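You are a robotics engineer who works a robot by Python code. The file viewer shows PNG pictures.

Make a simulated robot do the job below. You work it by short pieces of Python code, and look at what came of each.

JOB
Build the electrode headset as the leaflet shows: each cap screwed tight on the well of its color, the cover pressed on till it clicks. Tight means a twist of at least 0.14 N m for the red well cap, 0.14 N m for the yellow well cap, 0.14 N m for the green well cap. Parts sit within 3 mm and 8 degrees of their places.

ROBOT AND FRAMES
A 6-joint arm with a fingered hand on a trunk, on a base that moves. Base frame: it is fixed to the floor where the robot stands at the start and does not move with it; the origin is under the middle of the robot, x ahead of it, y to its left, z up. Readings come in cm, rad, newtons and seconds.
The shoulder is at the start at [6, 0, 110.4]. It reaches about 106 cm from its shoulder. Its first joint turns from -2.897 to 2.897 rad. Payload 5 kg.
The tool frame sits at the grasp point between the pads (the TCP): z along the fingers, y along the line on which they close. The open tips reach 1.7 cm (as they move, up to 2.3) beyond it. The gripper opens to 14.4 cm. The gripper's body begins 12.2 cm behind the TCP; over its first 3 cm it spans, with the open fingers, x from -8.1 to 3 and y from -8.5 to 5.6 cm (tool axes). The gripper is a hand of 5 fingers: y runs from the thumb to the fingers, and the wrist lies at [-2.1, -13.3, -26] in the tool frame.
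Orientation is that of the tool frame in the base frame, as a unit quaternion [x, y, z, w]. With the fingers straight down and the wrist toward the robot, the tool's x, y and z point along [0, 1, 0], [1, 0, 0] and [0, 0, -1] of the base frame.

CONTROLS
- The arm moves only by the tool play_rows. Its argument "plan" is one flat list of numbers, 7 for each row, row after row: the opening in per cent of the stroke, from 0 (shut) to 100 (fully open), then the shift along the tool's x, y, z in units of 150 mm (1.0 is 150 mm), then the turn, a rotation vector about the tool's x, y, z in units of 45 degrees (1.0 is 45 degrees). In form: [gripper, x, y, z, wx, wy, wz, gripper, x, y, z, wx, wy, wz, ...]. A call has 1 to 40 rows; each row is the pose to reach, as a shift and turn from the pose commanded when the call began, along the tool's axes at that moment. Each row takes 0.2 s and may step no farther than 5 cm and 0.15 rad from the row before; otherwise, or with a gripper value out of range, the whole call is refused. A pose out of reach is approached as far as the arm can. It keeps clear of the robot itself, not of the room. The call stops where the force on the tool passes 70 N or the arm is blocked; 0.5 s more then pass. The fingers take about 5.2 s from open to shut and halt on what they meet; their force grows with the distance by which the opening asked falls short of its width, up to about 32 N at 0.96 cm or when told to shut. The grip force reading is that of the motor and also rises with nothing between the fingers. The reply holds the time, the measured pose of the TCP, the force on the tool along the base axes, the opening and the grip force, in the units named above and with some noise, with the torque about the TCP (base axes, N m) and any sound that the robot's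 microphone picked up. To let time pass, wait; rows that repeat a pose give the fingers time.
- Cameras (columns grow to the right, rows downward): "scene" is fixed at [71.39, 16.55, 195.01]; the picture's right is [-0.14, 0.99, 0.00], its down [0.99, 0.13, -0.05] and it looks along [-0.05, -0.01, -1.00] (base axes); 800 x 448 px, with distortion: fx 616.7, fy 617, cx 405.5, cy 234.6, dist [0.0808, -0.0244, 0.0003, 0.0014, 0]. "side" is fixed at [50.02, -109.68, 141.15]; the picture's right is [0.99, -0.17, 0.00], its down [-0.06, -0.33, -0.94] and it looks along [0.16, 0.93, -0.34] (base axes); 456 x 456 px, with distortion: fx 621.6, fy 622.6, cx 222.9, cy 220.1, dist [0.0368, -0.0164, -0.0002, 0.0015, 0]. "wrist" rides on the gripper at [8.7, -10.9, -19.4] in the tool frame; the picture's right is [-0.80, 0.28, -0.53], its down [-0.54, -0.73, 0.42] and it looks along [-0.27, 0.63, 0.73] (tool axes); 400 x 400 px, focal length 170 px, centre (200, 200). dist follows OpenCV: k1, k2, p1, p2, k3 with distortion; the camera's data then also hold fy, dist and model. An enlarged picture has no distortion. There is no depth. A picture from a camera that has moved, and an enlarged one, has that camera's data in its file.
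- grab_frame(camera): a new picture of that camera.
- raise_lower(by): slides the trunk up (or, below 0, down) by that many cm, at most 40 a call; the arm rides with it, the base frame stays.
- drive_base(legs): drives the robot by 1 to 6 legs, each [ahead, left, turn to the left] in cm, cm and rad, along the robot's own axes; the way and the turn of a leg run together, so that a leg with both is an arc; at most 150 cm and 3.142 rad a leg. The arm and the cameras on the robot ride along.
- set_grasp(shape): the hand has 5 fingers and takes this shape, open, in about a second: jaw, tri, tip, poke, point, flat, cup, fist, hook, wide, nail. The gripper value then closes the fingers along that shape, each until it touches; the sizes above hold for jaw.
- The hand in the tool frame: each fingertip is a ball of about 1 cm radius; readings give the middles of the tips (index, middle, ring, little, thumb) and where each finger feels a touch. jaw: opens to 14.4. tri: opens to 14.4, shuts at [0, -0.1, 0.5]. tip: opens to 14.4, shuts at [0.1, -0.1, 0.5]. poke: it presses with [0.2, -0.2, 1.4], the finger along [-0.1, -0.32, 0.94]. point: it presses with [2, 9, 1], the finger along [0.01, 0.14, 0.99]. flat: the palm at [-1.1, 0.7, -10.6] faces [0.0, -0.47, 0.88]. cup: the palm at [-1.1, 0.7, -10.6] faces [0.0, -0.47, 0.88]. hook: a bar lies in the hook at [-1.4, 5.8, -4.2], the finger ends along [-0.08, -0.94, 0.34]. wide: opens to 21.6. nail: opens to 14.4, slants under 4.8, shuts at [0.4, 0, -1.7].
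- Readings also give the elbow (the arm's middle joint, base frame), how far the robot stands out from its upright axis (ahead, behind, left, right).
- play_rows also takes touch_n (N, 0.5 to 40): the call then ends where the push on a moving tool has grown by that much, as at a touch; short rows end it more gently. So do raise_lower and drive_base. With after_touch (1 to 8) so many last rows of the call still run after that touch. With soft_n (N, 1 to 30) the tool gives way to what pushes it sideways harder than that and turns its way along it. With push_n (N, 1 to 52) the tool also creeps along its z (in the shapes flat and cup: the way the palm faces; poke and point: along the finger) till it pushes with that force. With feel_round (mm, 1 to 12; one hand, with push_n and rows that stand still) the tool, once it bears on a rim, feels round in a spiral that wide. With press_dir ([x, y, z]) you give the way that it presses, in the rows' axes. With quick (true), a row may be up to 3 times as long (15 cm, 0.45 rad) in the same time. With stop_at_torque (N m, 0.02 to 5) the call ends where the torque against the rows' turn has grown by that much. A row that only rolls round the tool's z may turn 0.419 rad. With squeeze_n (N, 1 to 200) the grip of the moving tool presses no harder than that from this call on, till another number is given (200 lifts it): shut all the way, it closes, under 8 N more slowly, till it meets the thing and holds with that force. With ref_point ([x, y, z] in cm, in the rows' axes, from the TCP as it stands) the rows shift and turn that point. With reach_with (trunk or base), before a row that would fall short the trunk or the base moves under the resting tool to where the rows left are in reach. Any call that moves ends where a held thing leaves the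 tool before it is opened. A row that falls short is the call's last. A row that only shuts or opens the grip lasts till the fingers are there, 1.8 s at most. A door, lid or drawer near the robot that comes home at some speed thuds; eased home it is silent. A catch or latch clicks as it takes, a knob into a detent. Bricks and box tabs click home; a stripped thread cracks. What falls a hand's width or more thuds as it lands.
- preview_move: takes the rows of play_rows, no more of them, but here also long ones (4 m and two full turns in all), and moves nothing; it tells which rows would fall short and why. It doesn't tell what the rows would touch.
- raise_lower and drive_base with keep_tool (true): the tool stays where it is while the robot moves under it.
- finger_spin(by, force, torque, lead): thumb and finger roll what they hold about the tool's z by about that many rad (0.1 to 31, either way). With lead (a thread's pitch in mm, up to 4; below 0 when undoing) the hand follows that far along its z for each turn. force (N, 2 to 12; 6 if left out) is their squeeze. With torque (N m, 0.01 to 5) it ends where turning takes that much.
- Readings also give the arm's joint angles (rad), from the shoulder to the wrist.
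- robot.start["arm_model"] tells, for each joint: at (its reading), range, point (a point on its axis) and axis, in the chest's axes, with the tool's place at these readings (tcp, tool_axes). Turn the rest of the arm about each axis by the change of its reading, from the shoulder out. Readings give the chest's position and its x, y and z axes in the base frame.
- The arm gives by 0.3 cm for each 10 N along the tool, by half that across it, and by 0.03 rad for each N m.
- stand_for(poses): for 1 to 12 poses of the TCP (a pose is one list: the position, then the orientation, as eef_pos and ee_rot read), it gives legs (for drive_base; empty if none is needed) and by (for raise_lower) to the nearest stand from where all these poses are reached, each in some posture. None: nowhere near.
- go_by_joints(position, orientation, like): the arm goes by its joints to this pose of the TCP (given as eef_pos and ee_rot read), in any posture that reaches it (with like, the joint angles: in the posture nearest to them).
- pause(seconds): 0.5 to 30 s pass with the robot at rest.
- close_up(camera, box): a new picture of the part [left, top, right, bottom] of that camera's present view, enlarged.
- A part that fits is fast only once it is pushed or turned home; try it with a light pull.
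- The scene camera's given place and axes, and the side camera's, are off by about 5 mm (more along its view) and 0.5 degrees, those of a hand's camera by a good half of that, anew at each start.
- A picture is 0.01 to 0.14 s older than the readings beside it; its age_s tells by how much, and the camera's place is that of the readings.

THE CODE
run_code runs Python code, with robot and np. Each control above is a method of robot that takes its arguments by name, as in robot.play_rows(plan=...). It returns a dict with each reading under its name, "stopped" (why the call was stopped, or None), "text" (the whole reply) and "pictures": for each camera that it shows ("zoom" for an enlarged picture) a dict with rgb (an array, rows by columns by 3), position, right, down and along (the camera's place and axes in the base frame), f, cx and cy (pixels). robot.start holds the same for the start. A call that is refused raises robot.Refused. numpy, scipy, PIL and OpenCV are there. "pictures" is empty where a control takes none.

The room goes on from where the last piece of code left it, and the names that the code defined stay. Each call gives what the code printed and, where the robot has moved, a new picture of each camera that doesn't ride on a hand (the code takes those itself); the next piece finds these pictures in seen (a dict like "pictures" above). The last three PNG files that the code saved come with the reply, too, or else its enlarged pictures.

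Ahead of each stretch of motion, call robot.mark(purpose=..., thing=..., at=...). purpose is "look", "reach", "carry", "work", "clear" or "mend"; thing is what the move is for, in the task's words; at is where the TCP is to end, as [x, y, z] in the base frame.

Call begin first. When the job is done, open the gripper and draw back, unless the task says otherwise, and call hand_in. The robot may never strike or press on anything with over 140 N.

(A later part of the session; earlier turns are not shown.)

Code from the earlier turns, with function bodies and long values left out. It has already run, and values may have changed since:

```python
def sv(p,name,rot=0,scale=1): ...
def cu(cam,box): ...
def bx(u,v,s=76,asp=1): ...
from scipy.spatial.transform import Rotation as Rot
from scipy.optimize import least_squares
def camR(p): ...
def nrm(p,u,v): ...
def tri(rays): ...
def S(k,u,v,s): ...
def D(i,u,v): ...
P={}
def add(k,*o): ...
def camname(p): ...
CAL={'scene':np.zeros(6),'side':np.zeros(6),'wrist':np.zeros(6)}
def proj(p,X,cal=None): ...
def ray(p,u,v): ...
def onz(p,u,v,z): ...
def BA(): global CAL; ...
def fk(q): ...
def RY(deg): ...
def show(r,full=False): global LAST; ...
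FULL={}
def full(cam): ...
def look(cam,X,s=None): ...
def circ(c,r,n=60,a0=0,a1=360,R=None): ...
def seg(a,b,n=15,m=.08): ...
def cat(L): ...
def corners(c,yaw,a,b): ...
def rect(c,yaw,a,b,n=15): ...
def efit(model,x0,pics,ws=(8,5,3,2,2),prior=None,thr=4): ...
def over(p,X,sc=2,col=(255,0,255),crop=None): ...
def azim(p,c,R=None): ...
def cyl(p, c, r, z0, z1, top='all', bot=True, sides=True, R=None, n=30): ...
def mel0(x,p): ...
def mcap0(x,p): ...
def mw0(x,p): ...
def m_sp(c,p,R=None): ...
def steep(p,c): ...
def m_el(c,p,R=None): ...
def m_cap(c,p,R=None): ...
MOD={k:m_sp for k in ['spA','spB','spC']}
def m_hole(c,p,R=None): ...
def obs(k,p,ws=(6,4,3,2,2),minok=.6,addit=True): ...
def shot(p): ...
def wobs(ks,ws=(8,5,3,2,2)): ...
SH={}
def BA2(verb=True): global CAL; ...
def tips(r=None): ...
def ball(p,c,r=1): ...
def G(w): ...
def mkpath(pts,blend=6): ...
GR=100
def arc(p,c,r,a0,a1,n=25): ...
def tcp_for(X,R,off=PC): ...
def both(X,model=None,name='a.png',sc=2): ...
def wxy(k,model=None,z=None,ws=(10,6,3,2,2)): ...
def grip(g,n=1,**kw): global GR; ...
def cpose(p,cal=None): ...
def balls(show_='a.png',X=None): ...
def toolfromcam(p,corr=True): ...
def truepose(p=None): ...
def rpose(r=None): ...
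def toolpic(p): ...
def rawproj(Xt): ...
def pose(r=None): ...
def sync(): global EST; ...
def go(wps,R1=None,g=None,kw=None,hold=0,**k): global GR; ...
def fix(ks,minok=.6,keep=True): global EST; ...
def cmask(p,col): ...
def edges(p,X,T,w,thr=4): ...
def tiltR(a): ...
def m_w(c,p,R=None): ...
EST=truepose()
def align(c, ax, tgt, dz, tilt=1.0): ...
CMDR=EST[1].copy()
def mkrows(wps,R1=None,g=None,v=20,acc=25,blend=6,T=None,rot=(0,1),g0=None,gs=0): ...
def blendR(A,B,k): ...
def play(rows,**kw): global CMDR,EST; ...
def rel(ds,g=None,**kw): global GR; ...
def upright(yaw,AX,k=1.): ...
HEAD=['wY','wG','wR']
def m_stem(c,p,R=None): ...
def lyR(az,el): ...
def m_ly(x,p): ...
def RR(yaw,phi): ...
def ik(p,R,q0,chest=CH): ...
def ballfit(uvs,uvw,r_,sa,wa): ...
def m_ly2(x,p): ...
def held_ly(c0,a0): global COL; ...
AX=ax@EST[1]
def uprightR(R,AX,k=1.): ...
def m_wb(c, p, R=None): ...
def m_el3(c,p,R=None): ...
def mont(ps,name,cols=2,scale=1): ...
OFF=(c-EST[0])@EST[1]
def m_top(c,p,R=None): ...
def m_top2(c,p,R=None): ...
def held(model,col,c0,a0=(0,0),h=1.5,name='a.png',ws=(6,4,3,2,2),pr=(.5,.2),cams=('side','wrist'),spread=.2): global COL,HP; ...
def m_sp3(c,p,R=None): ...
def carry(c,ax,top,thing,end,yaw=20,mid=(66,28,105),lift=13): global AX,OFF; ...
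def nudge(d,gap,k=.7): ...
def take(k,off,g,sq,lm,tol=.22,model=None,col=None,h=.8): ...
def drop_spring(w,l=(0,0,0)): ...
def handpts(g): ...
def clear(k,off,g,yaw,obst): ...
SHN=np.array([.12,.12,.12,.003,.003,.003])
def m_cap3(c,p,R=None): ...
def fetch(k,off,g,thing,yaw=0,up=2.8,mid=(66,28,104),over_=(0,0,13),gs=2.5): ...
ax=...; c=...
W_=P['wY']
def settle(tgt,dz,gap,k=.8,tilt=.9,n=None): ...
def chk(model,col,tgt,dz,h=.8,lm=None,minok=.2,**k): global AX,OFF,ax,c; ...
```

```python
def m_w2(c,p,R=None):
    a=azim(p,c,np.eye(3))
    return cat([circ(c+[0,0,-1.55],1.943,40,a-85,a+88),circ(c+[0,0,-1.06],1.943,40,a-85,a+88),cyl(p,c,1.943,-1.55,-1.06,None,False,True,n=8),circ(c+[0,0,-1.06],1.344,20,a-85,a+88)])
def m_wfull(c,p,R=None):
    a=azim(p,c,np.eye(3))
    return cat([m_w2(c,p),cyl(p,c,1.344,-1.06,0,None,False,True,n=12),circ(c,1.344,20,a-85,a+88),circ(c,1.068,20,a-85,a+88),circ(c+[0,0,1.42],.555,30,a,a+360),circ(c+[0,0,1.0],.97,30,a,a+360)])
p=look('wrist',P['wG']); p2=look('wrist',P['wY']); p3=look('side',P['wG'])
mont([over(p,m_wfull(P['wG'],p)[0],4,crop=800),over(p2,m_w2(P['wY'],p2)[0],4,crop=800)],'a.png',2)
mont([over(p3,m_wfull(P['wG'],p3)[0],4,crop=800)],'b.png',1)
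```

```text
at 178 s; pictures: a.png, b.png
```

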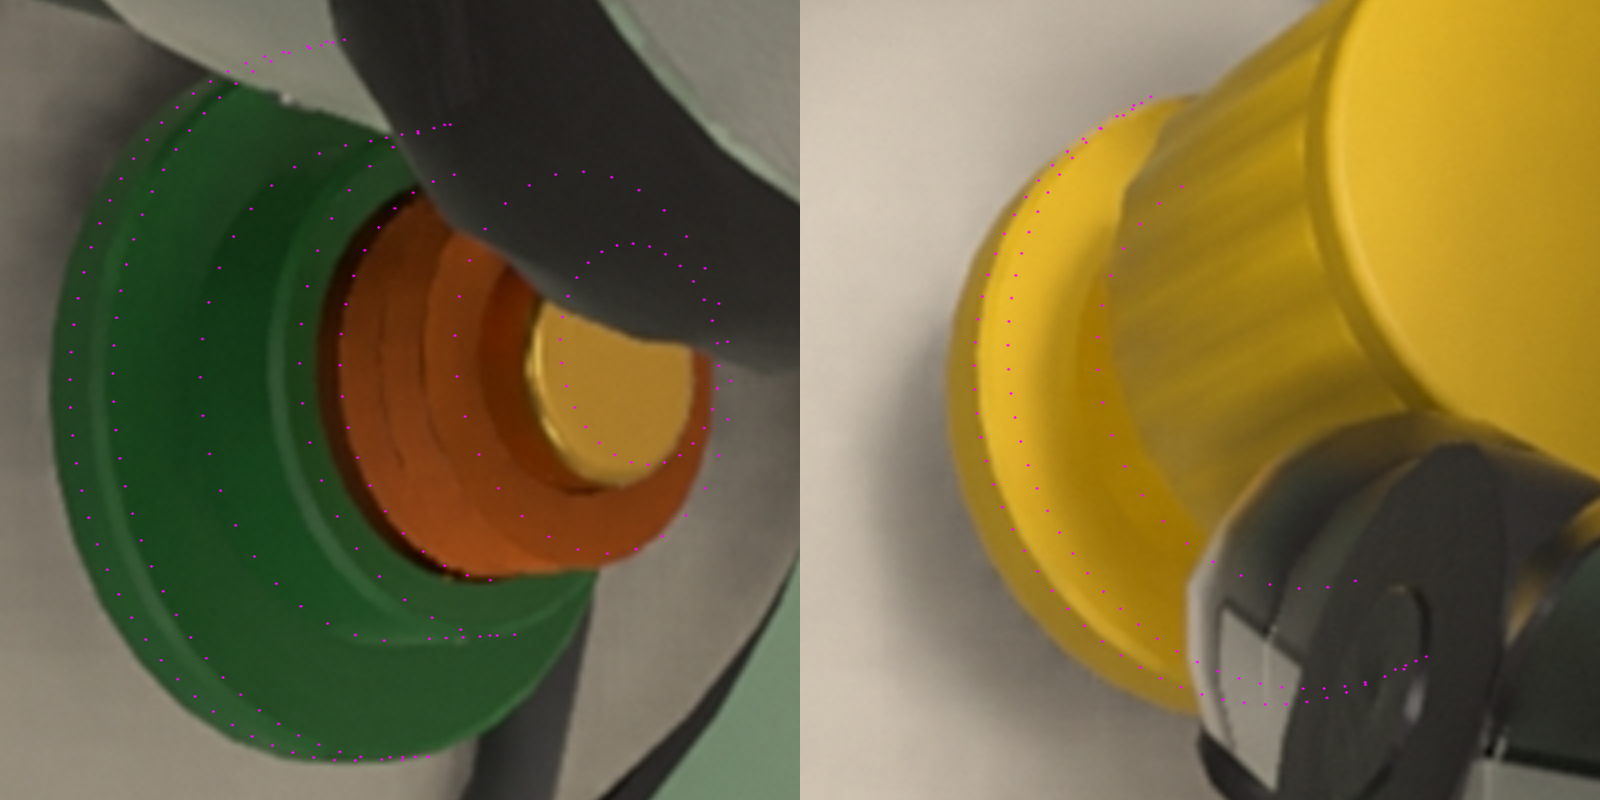

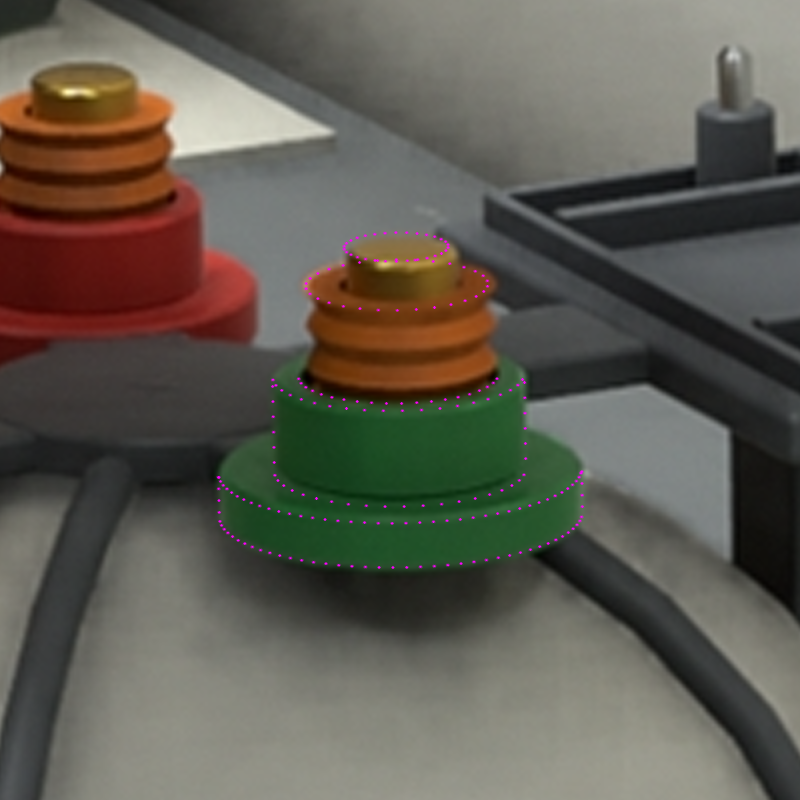

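```python
print([ (shot(q),shot(q) in SH) for q in (p,p2,FULL['wrist'],HP[1])], SH.get(shot(p)), SHN)
def m_wv(c,p,own=False):
    a=azim(p,c,np.eye(3))
    L=[circ(c+[0,0,-1.55],1.943,40,a-85,a+88),cyl(p,c,1.943,-1.55,-1.0,None,False,True,n=8),circ(c+[0,0,-1.0],1.943,16,a+95,a+140),circ(c+[0,0,-1.0],1.943,16,a-140,a-95)]
    if not own: L+=[circ(c,1.068,30,a-85,a+88)]
    return cat(L)
def fix2(items,name='b.png',cols=None):
    """items: list of (point, model(p))"""
    global EST
    ps=[look('wrist',X) for X,_ in items]; key=shot(ps[0]); assert all(shot(q)==key for q in ps)
    best=None
    for dx,dy in [(0,0),(1,0),(-1,0),(0,1),(0,-1),(1,1),(-1,-1),(1,-1),(-1,1)]:
        x=np.array([dx*.2,dy*.2,0,0,0,0.])
        for w in (8,5,3,2,2):
            SH[key]=x; M=[m(q) for (_,m),q in zip(items,ps)]; E=[edges(q,*mm,w,3) for q,mm in zip(ps,M)]
            f=lambda y:np.r_[np.concatenate([np.sum((proj(q,mm[0],{'wrist':CAL['wrist']+y})-e)*n,1)[ok] for q,mm,(e,n,ok) in zip(ps,M,E)]),1.0*y/SHN]
            x=least_squares(f,x,loss='soft_l1',f_scale=max(.5,w/5),x_scale=SHN).x
        SH[key]=x; sc=0
        for (_,m),q in zip(items,ps):
            X,T=m(q); e,n,o=edges(q,X,T,2,3); sc+=np.sum(o*np.exp(-.5*(np.sum((proj(q,X)-e)*n,1)/.6)**2))
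        if best is None or sc>best[0]: best=(sc,x)
    SH[key]=best[1]; old=EST; EST=truepose(ps[0])
    print('fix2 score',round(best[0]),'true',EST[0],'-plan',EST[0]-old[0],'-read',EST[0]-rpose()[0],'drot',Rot.from_matrix(EST[1]@rpose()[1].T).as_rotvec()*1e3)
    if name: mont([over(q,m(q)[0],3,crop=700) for (_,m),q in zip(items,ps)],name,len(ps))
def wl(k,own=False): return (P[k],lambda p:m_wv(P[k],p,own))
fix2([wl('wY',True),wl('wG')])
c,ax=held(m_cap3,'yellow',c+[0,0,.2],ax[:2],h=1.8); print('TO GO',W_-(c-2.75*ax))
```

```text
[((np.float64(56.81), np.float64(30.94), np.float64(118.05)), True), ((np.float64(56.81), np.float64(30.94), np.float64(118.05)), True), ((np.float64(56.81), np.float64(30.94), np.float64(118.05)), True), ((np.float64(56.81), np.float64(30.94), np.float64(118.05)), True)] [-0.003  0.043  0.128  0.    -0.001 -0.01 ] [0.12  0.12  0.12  0.003 0.003 0.003]
fix2 score 111 true [60.873 44.676 99.018] -plan [0.025 0.052 0.293] -read [-0.137 -0.004  0.018] drot [ 1.651 -4.859 -0.71 ]
top [60.872 44.783 99.25 ] lean deg [-0.857  0.082] e 0.35 0.69 | tool [-0.035  0.106 -0.23 ] [ 0.017  0.026 -1.   ]
TO GO [ 0.06   0.045 -0.397]
at 178 s; pictures: b.png, a.png
```

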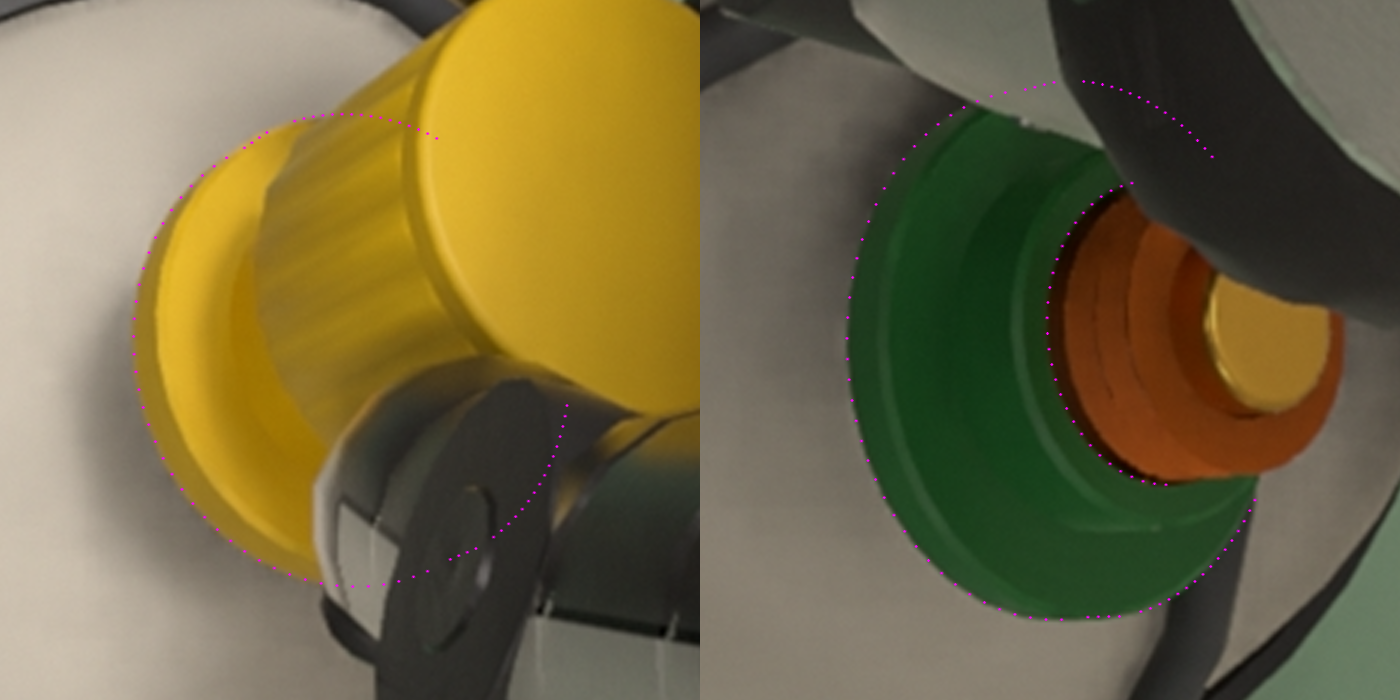

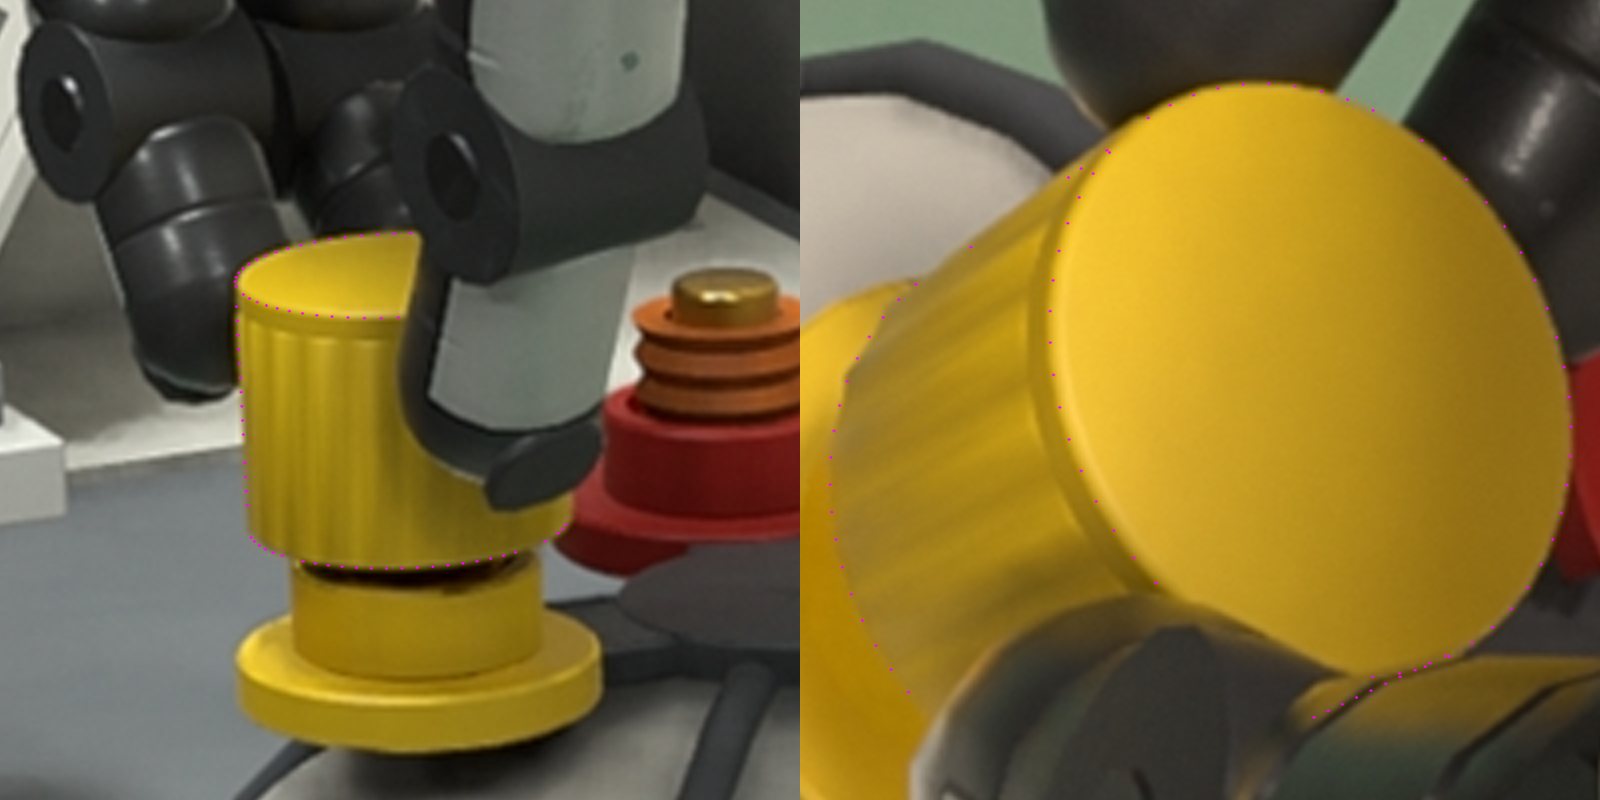

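```python
r=rel([[.05,.025,-.12],[.08,.04,-.3],[.09,.04,-.5],[.09,.04,-.7],[.09,.04,-.9],[.09,.04,-1.1],[.09,.04,-1.3],[.09,.04,-1.5]],touch_n=3)
def chk2(col,k,others,dz=2.75):
    global c,ax,OFF,AX
    fix2([wl(k,True)]+others,name=None); a=EST[1]@AX
    c,ax=held(m_cap3,col,EST[0]+EST[1]@OFF,a[:2],h=1.8); OFF=(c-EST[0])@EST[1]; AX=ax@EST[1]; d=P[k]-(c-dz*ax); print('TO GO',d); return d
OFF=np.array([-.035,.106,-.23]); AX=np.array([.017,.026,-1.])
d=chk2('yellow','wY',[wl('wG')])
```

```text
t 179.2 pos [61.1, 44.64, 98.39] rot [-0.175, 0.985, 0.01, -0.006] F [-1.7, -0.4, -1.2] T [0.02, 0.02, 0.02] w 2.74 gf 8.8 stop stopped in row 6: the force on the tool changed by as much as was asked; the commanded pose now lies on the row's line, as far along as the tool got ['touch: [[0.85, 1.65, 0.65], [-0.88, 1.37, 0.5], -, -, [0.07, -1.67, 0.3]]', "joints allow a turn about the tool's z of: [2.967, -0.349]", "stopped in row 6: the force on the tool changed by as much as was asked; the commanded pose now lies on the row's line, as far along as the tool got"]
fix2 score 102 true [60.972 44.749 98.258] -plan [ 0.009  0.047 -0.018] -read [-0.128  0.109 -0.132] drot [ 1.428 -4.923 -2.539]
top [60.951 44.818 98.479] lean deg [-0.144 -0.349] e 0.34 0.65 | tool [-0.004  0.077 -0.219] [ 0.008  0.017 -1.   ]
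TO GO [ 0.015 -0.011  0.375]
at 179 s; pictures: scene, side, a.png
```

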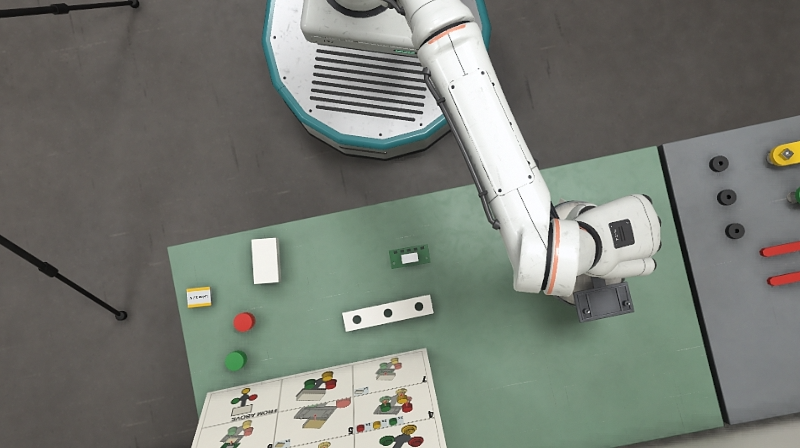

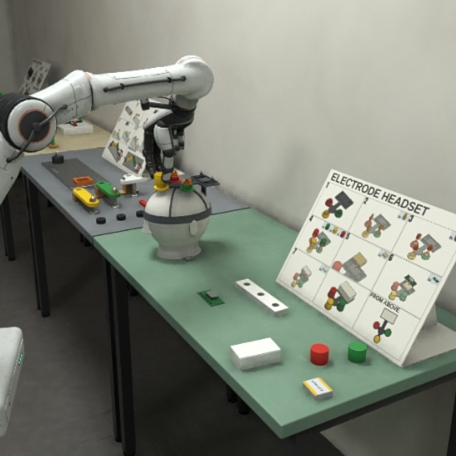

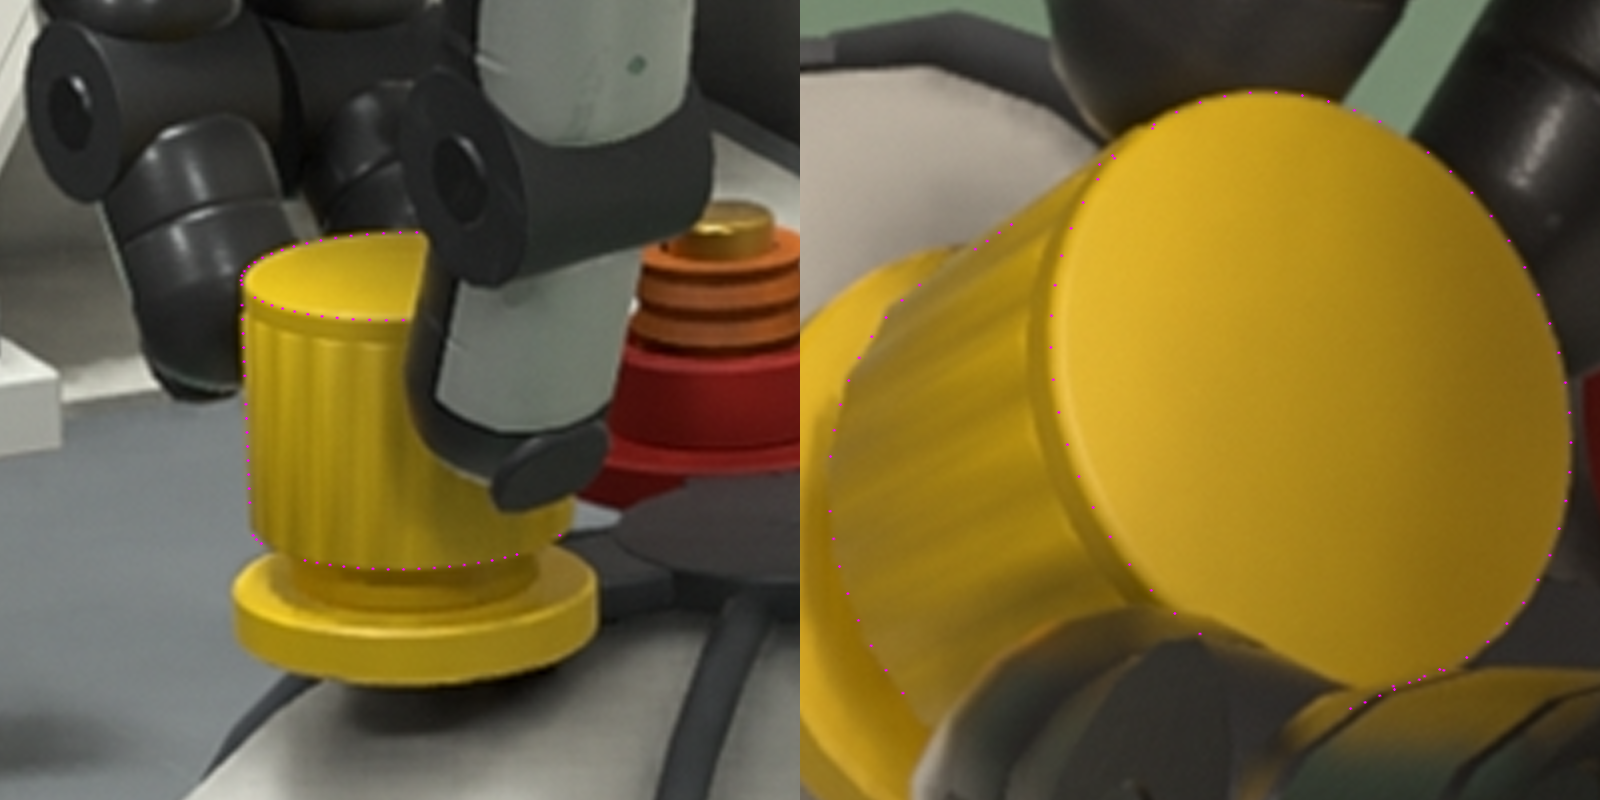

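```python
def yaw_now(): 
    y=EST[1][:,1]; return np.degrees(np.arctan2(y[1],y[0]))
def prof(total,step,ramp=3):
    n=1
    while True:
        v=np.minimum(np.minimum(np.arange(1,n+1),np.arange(n,0,-1))/ramp,1)
        if v.sum()*step>=abs(total): break
        n+=1
    return np.cumsum(v)/v.sum()*total
def twist(deg,thing,step=.13,tq=.2,push=3,**kw):
    robot.mark(purpose='work',thing=thing,at=EST[0].tolist())
    a=np.array([0,0,-1.])@CMDR; th=prof(np.radians(deg),step); y0=yaw_now()
    if push: kw['push_n']=push
    r=play([[GR,0,0,0,*(a*t/(np.pi/4))] for t in th],stop_at_torque=tq,**kw); print('yaw',y0,'->',yaw_now(),'tips',r['fingertips']); return r
print(np.array([0,0,-1.])@CMDR, np.array([0,0,-1.])@EST[1], np.array([0,0,-1.])@rpose()[1])
CMDR=blendR(CMDR,EST[1],.6)
r=twist(152,'yellow well cap')
d=chk2('yellow','wY',[wl('wG'),wl('wR')])
```

```text
[-0.009 -0.021  1.   ] [-0.003 -0.021  1.   ] [-0.008 -0.022  1.   ]
t 184.2 pos [61.04, 44.87, 98.11] rot [0.913, 0.408, 0.009, 0.01] F [-4.5, -2.0, 3.1] T [0.0, 0.05, 0.01] w 2.71 gf 8.6 stop None ['touch: [[0.71, 1.5, 0.52], [-0.9, 1.48, 0.35], -, -, [-0.01, -1.81, 0.39]]', "joints allow a turn about the tool's z of: [0.349, -3.142]"]
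yaw 110.00433152149657 -> -41.75005225162839 tips [[1.14, 2.08, 0.49], [-1.27, 2.1, 0.54], [-3.47, -0.59, -9.35], [-5.15, -0.81, -9.99], [0.07, -2.59, 0.42]]
fix2 score 173 true [61.034 44.879 98.113] -plan [-0.173  0.029  0.004] -read [-0.006  0.009  0.003] drot [6.264 0.042 7.782]
top [60.975 44.795 98.395] lean deg [-0.204 -0.954] e 0.28 0.68 | tool [-0.098  0.018 -0.283] [-0.002  0.03  -1.   ]
TO GO [-0.012 -0.016  0.458]
at 184 s; pictures: scene, side, a.png
```

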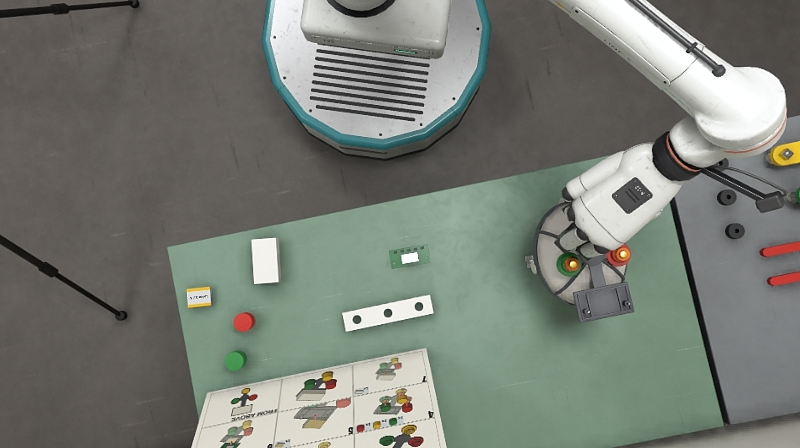

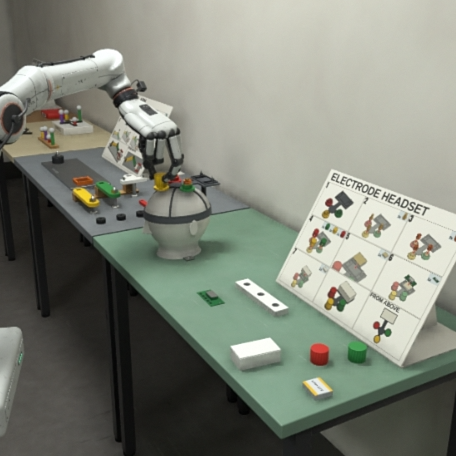

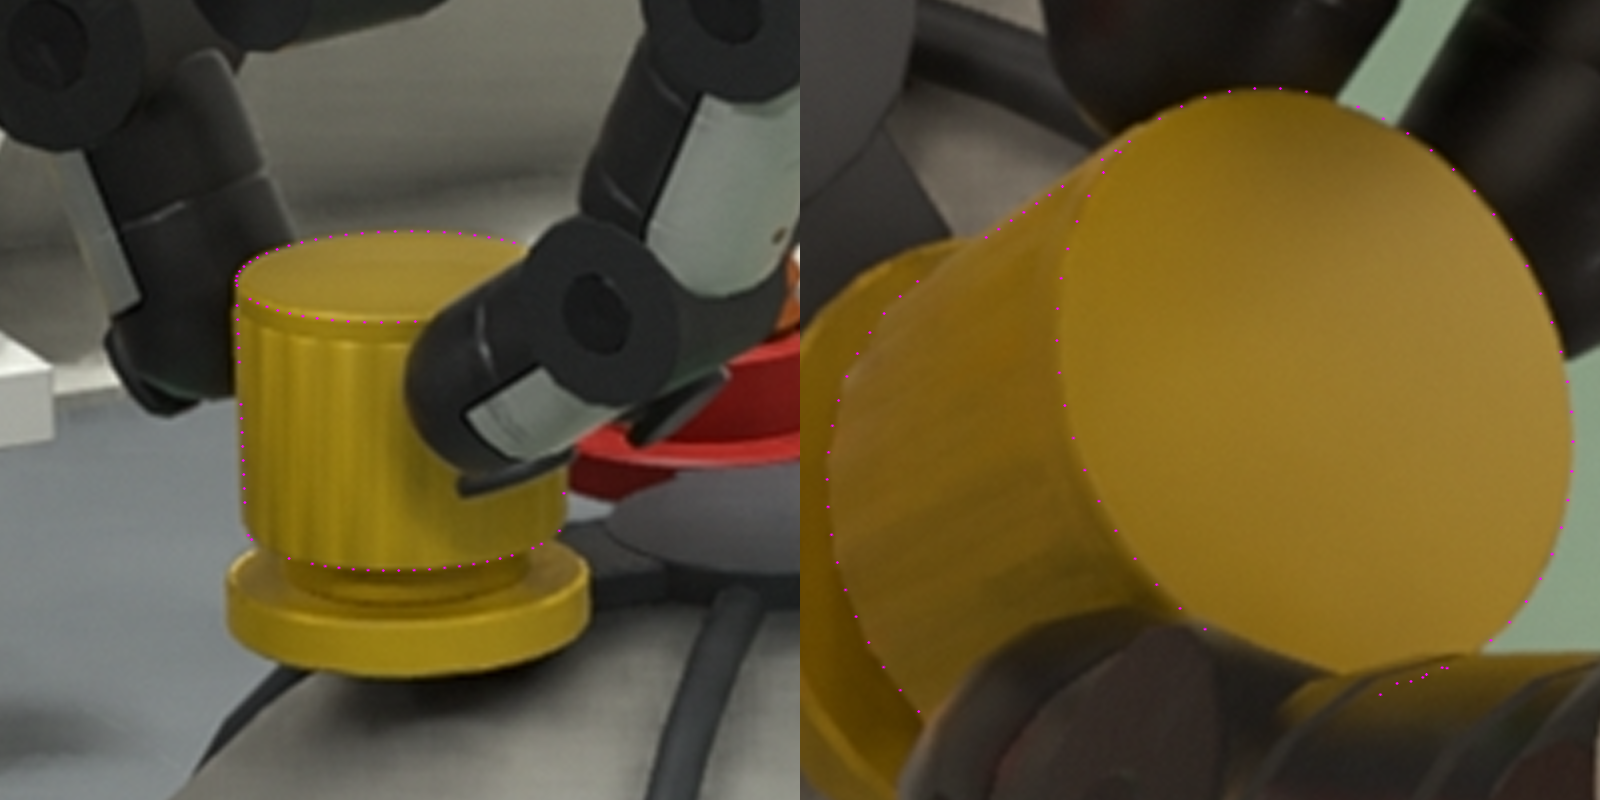

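```python
def turnback(k,yaw,ztop,thing,g=4.3,step=.21,off=np.array([0,.08,-.27]),bias=(0,0,0)):
    global GR
    y0=yaw_now(); tgt=tcp_for(np.r_[P[k][:2],ztop],RY(yaw),off)
    robot.mark(purpose='reach',thing=thing,at=tgt.tolist())
    F=np.array(LAST['ft_force']); give=-F*np.array([.015,.015,.03])
    d=tcp_for(np.r_[P[k][:2],ztop],RY(y0),off)-(EST[0]+give)+bias
    Rt=Rot.from_matrix(EST[1].T@RY(y0)).as_rotvec(); Rt[2]=0
    th=prof(-np.radians(yaw-y0),step,4); GR=G(g); rows=[[GR,0,0,0,0,0,0]]
    for i,t in enumerate(th):
        b=min(1,(i+1)/2); rv=(Rot.from_rotvec(Rt*b)*Rot.from_rotvec([0,0,t])).as_rotvec()
        rows.append([GR,*(d*b@CMDR/15),*(rv/(np.pi/4))])
    print('d',d,'tilt',Rt); return play(rows)
r=turnback('wY',118,98.395,'yellow well cap')
fix2([wl('wY',True),wl('wG')],name=None)
c,ax=held(m_cap3,'yellow',np.r_[W_[:2],98.39],h=1.8); print(LAST['fingertips'])
```

```text
d [-0.188 -0.032  0.105] tilt [ 0.021 -0.013  0.   ]
t 189.5 pos [61.1, 44.77, 98.02] rot [-0.237, 0.972, -0.003, -0.003] F [-0.5, -0.6, -0.1] T [0.01, 0.0, -0.01] w 4.3 gf 0.0 stop None ["joints allow a turn about the tool's z of: [3.142, -0.349]"]
fix2 score 98 true [60.851 44.751 97.982] -plan [ 0.005 -0.096 -0.236] -read [-0.249 -0.019 -0.038] drot [ 2.229 -5.342 -1.158]
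top [60.948 44.804 98.399] lean deg [-0.307 -0.442] e 0.37 0.73 | tool [-0.11   0.    -0.416] [ 0.01  -0.009 -1.   ]
[[1.33, 3.0, 0.47], [-1.22, 3.06, 0.56], [-3.47, -1.02, -7.9], [-5.2, -1.22, -8.8], [-0.01, -3.23, 0.38]]
at 190 s; pictures: scene, side, a.png
```

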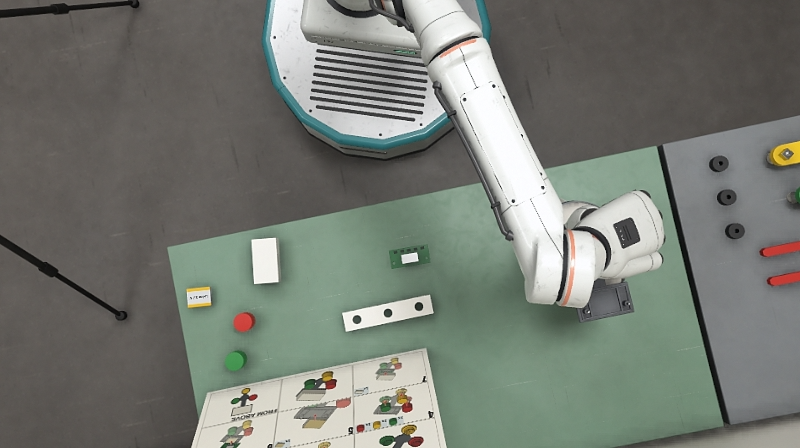

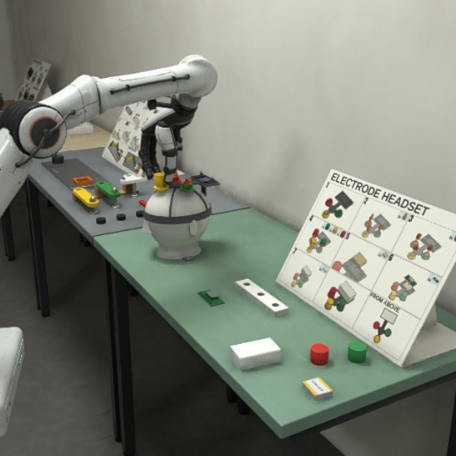

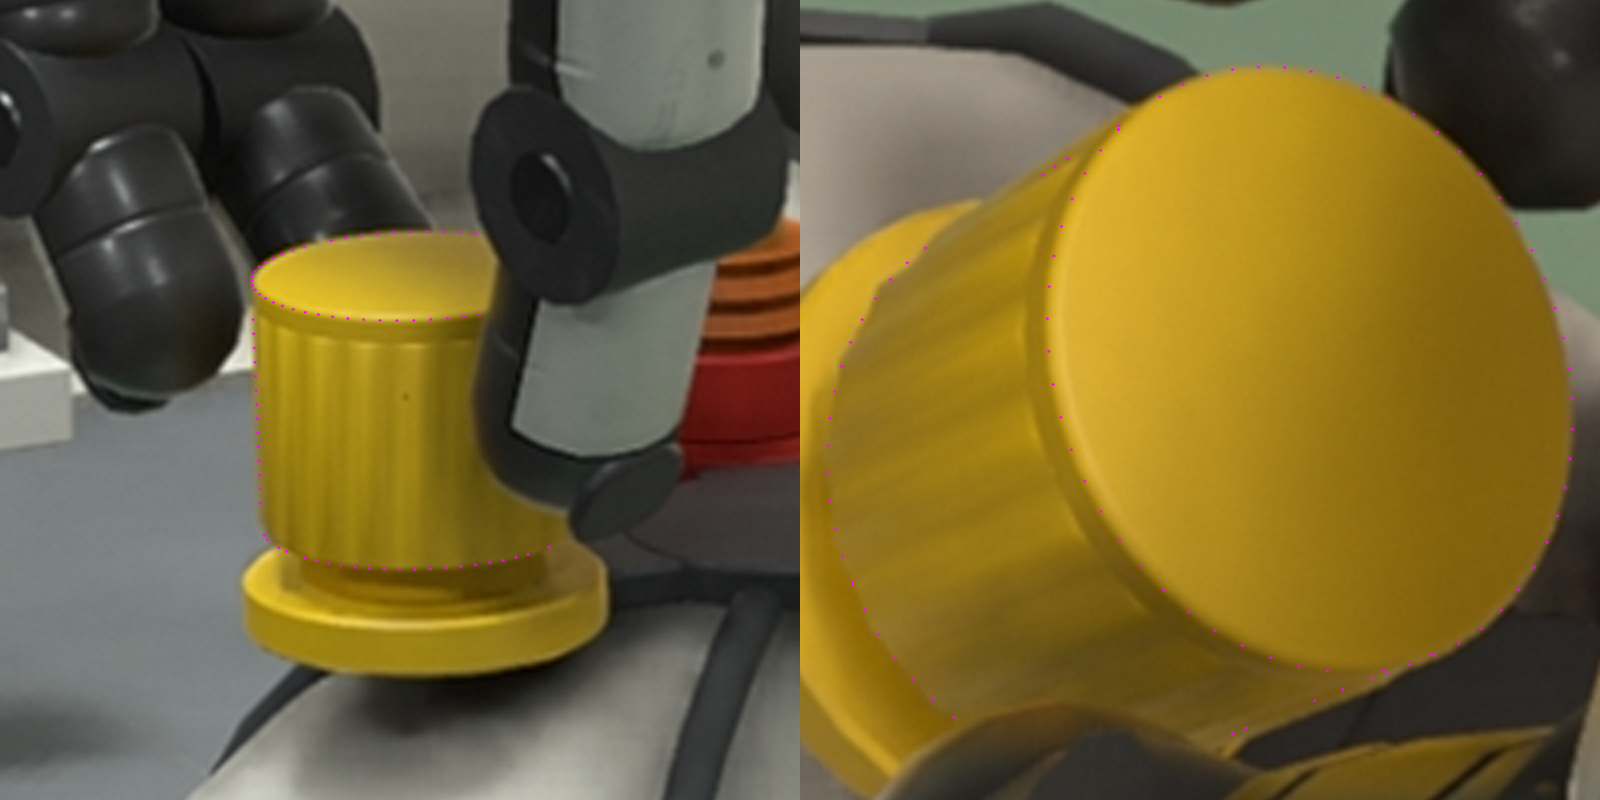

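```python
def twist(deg,thing,step=.13,slow_from=None,slow=.07,tq=.18,push=3,sq=None,**kw):
    global GR
    robot.mark(purpose='work',thing=thing,at=EST[0].tolist())
    if GR>0: rel([[0,0,0]],0,squeeze_n=sq); print(LAST['fingertips'])
    a=np.array([0,0,-1.])@CMDR; y0=yaw_now(); T=np.radians(deg)
    if slow_from is None: th=prof(T,step)
    else:
        th=[0.]; v=0
        while th[-1]<T-1e-6:
            vt=step if th[-1]<np.radians(slow_from)-.15 else slow; v=v+np.clip(vt-v,-.025,.045); th.append(min(T,th[-1]+v))
        th=np.array(th[1:])
    if push: kw['push_n']=push
    r=play([[GR,0,0,0,*(a*t/(np.pi/4))] for t in th],stop_at_torque=tq,**kw); print(len(th),'rows; yaw',y0,'->',yaw_now(),'tips',r['fingertips']); return r
r=twist(160,'yellow well cap',slow_from=100,sq=11)
d=chk2('yellow','wY',[wl('wG'),wl('wR')])
```

```text
t 191.2 pos [61.11, 44.76, 97.97] rot [-0.236, 0.972, -0.003, -0.005] F [-0.8, 0.0, 0.5] T [0.07, 0.01, 0.0] w 2.72 gf 7.6 stop None ['mean force: [-0.28, 0.15, -0.1]', 'touch: [[0.91, 1.41, 0.54], [-0.83, 1.62, 0.45], -, -, [-0.04, -1.71, 0.37]]', "joints allow a turn about the tool's z of: [3.142, -0.349]"]
[[1.21, 2.12, 0.46], [-1.3, 2.16, 0.5], [-3.49, -1.03, -8.64], [-5.13, -1.0, -9.38], [0.03, -2.57, 0.37]]
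t 197.5 pos [61.09, 44.77, 97.75] rot [0.916, 0.402, 0.004, -0.005] F [3.6, 3.2, 5.1] T [-0.02, -0.06, 0.01] w 2.7 gf 10.6 stop None ['touch: [[0.92, 1.34, 0.57], [-0.85, 1.52, 0.5], -, -, [0.02, -1.77, 0.31]]', "joints allow a turn about the tool's z of: [0.349, -3.142]"]
30 rows; yaw 117.33881435703448 -> -42.62244255385958 tips [[1.33, 2.08, 0.65], [-1.3, 2.16, 0.5], [-3.63, -0.69, -9.26], [-5.29, -0.68, -9.89], [0.03, -2.57, 0.37]]
fix2 score 169 true [60.959 44.893 97.812] -plan [-0.157  0.137  0.019] -read [-0.131  0.123  0.062] drot [ 3.709 -0.588  5.823]
top [60.968 44.783 98.307] lean deg [ 0.01  -1.073] e 0.28 0.75 | tool [-0.068  0.077 -0.497] [ 0.001  0.005 -1.   ]
TO GO [ 0.005 -0.01   0.545]
at 198 s; pictures: scene, side, a.png
```

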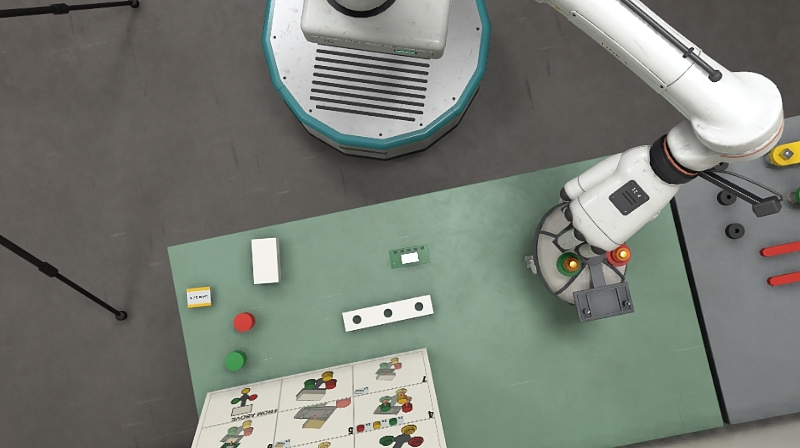

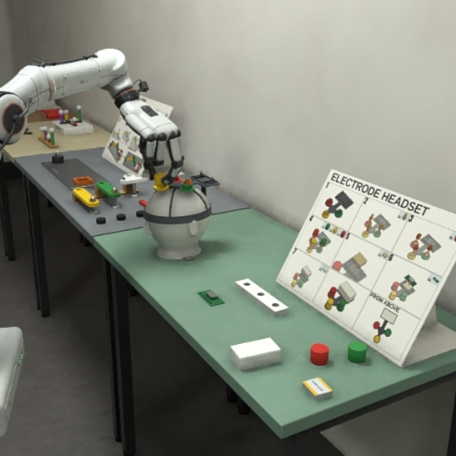

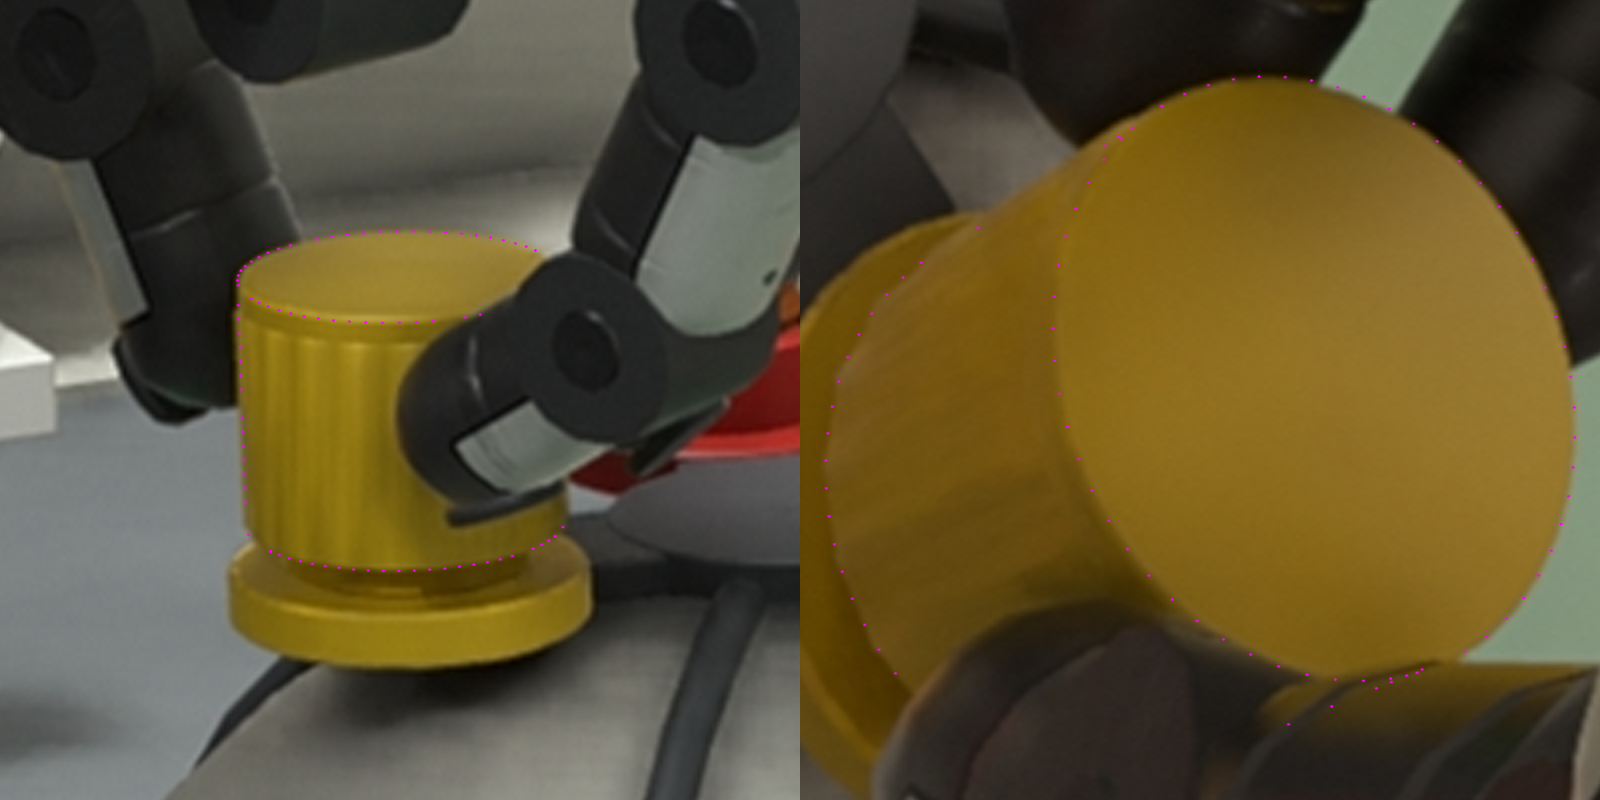

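```python
r=turnback('wY',118,98.307,'yellow well cap',bias=np.array([0,0,.1]))
fix2([wl('wY',True),wl('wG')],name=None)
c,ax=held(m_cap3,'yellow',np.r_[W_[:2],98.3],h=1.8); o=(c-EST[0])@EST[1]
if np.linalg.norm(o[:2]-[0,.08])<.25 and -.55<o[2]<-.05:
    r=twist(160,'yellow well cap',slow_from=0,slow=.085,sq=11)
    OFF=o; d=chk2('yellow','wY',[wl('wG')])
```

```text
d [0.009 0.033 0.478] tilt [-0.008 -0.014  0.   ]
t 203.2 pos [61.04, 44.84, 98.21] rot [-0.239, 0.971, -0.005, -0.003] F [-0.5, 0.8, 0.6] T [-0.03, -0.03, -0.02] w 4.38 gf 0.1 stop None ["joints allow a turn about the tool's z of: [3.142, -0.175]"]
fix2 score 100 true [60.938 44.811 98.197] -plan [-0.03  -0.115 -0.093] -read [-0.102 -0.029 -0.013] drot [ 3.027 -4.057 -1.6  ]
top [60.95  44.804 98.308] lean deg [-0.353 -0.255] e 0.31 0.73 | tool [-0.007 -0.013 -0.111] [ 0.011 -0.009 -1.   ]
t 204.8 pos [61.04, 44.86, 98.22] rot [-0.239, 0.971, -0.004, -0.003] F [-0.7, 0.6, 1.0] T [0.0, 0.01, -0.07] w 2.41 gf 8.4 stop None ['mean force: [-0.27, 0.52, 0.11]', 'touch: [[0.94, 1.4, 0.56], [-0.93, 1.55, 0.55], -, -, [-0.09, -1.8, 0.47]]', "joints allow a turn about the tool's z of: [3.142, -0.175]"]
[[1.24, 2.11, 0.61], [-1.37, 2.23, 0.47], [-3.54, -0.96, -8.49], [-5.06, -1.2, -9.43], [-0.11, -2.7, 0.39]]
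t 211.8 pos [61.13, 44.73, 98.13] rot [0.914, 0.405, 0.006, -0.003] F [0.1, -2.0, 4.9] T [-0.07, 0.01, 0.01] w 2.39 gf 10.9 stop None ['touch: [[0.85, 1.44, 0.53], [-0.79, 1.44, 0.61], -, -, [-0.17, -1.77, 0.39]]', "joints allow a turn about the tool's z of: [0.349, -3.142]"]
34 rows; yaw 117.5635920635889 -> -42.21349918600256 tips [[1.24, 2.11, 0.61], [-1.18, 2.18, 0.59], [-3.52, -0.56, -9.33], [-5.22, -0.82, -9.91], [-0.02, -2.58, 0.43]]
fix2 score 92 true [61.009 44.909 98.1  ] -plan [-0.185  0.153 -0.01 ] -read [-0.121  0.179 -0.03 ] drot [-3.115  1.219  7.938]
top [60.973 44.815 98.211] lean deg [-0.228 -0.651] e 0.31 0.68 | tool [-0.092  0.036 -0.112] [-0.001  0.005 -1.   ]
TO GO [-0.011 -0.022  0.642]
at 212 s; pictures: scene, side, a.png
```

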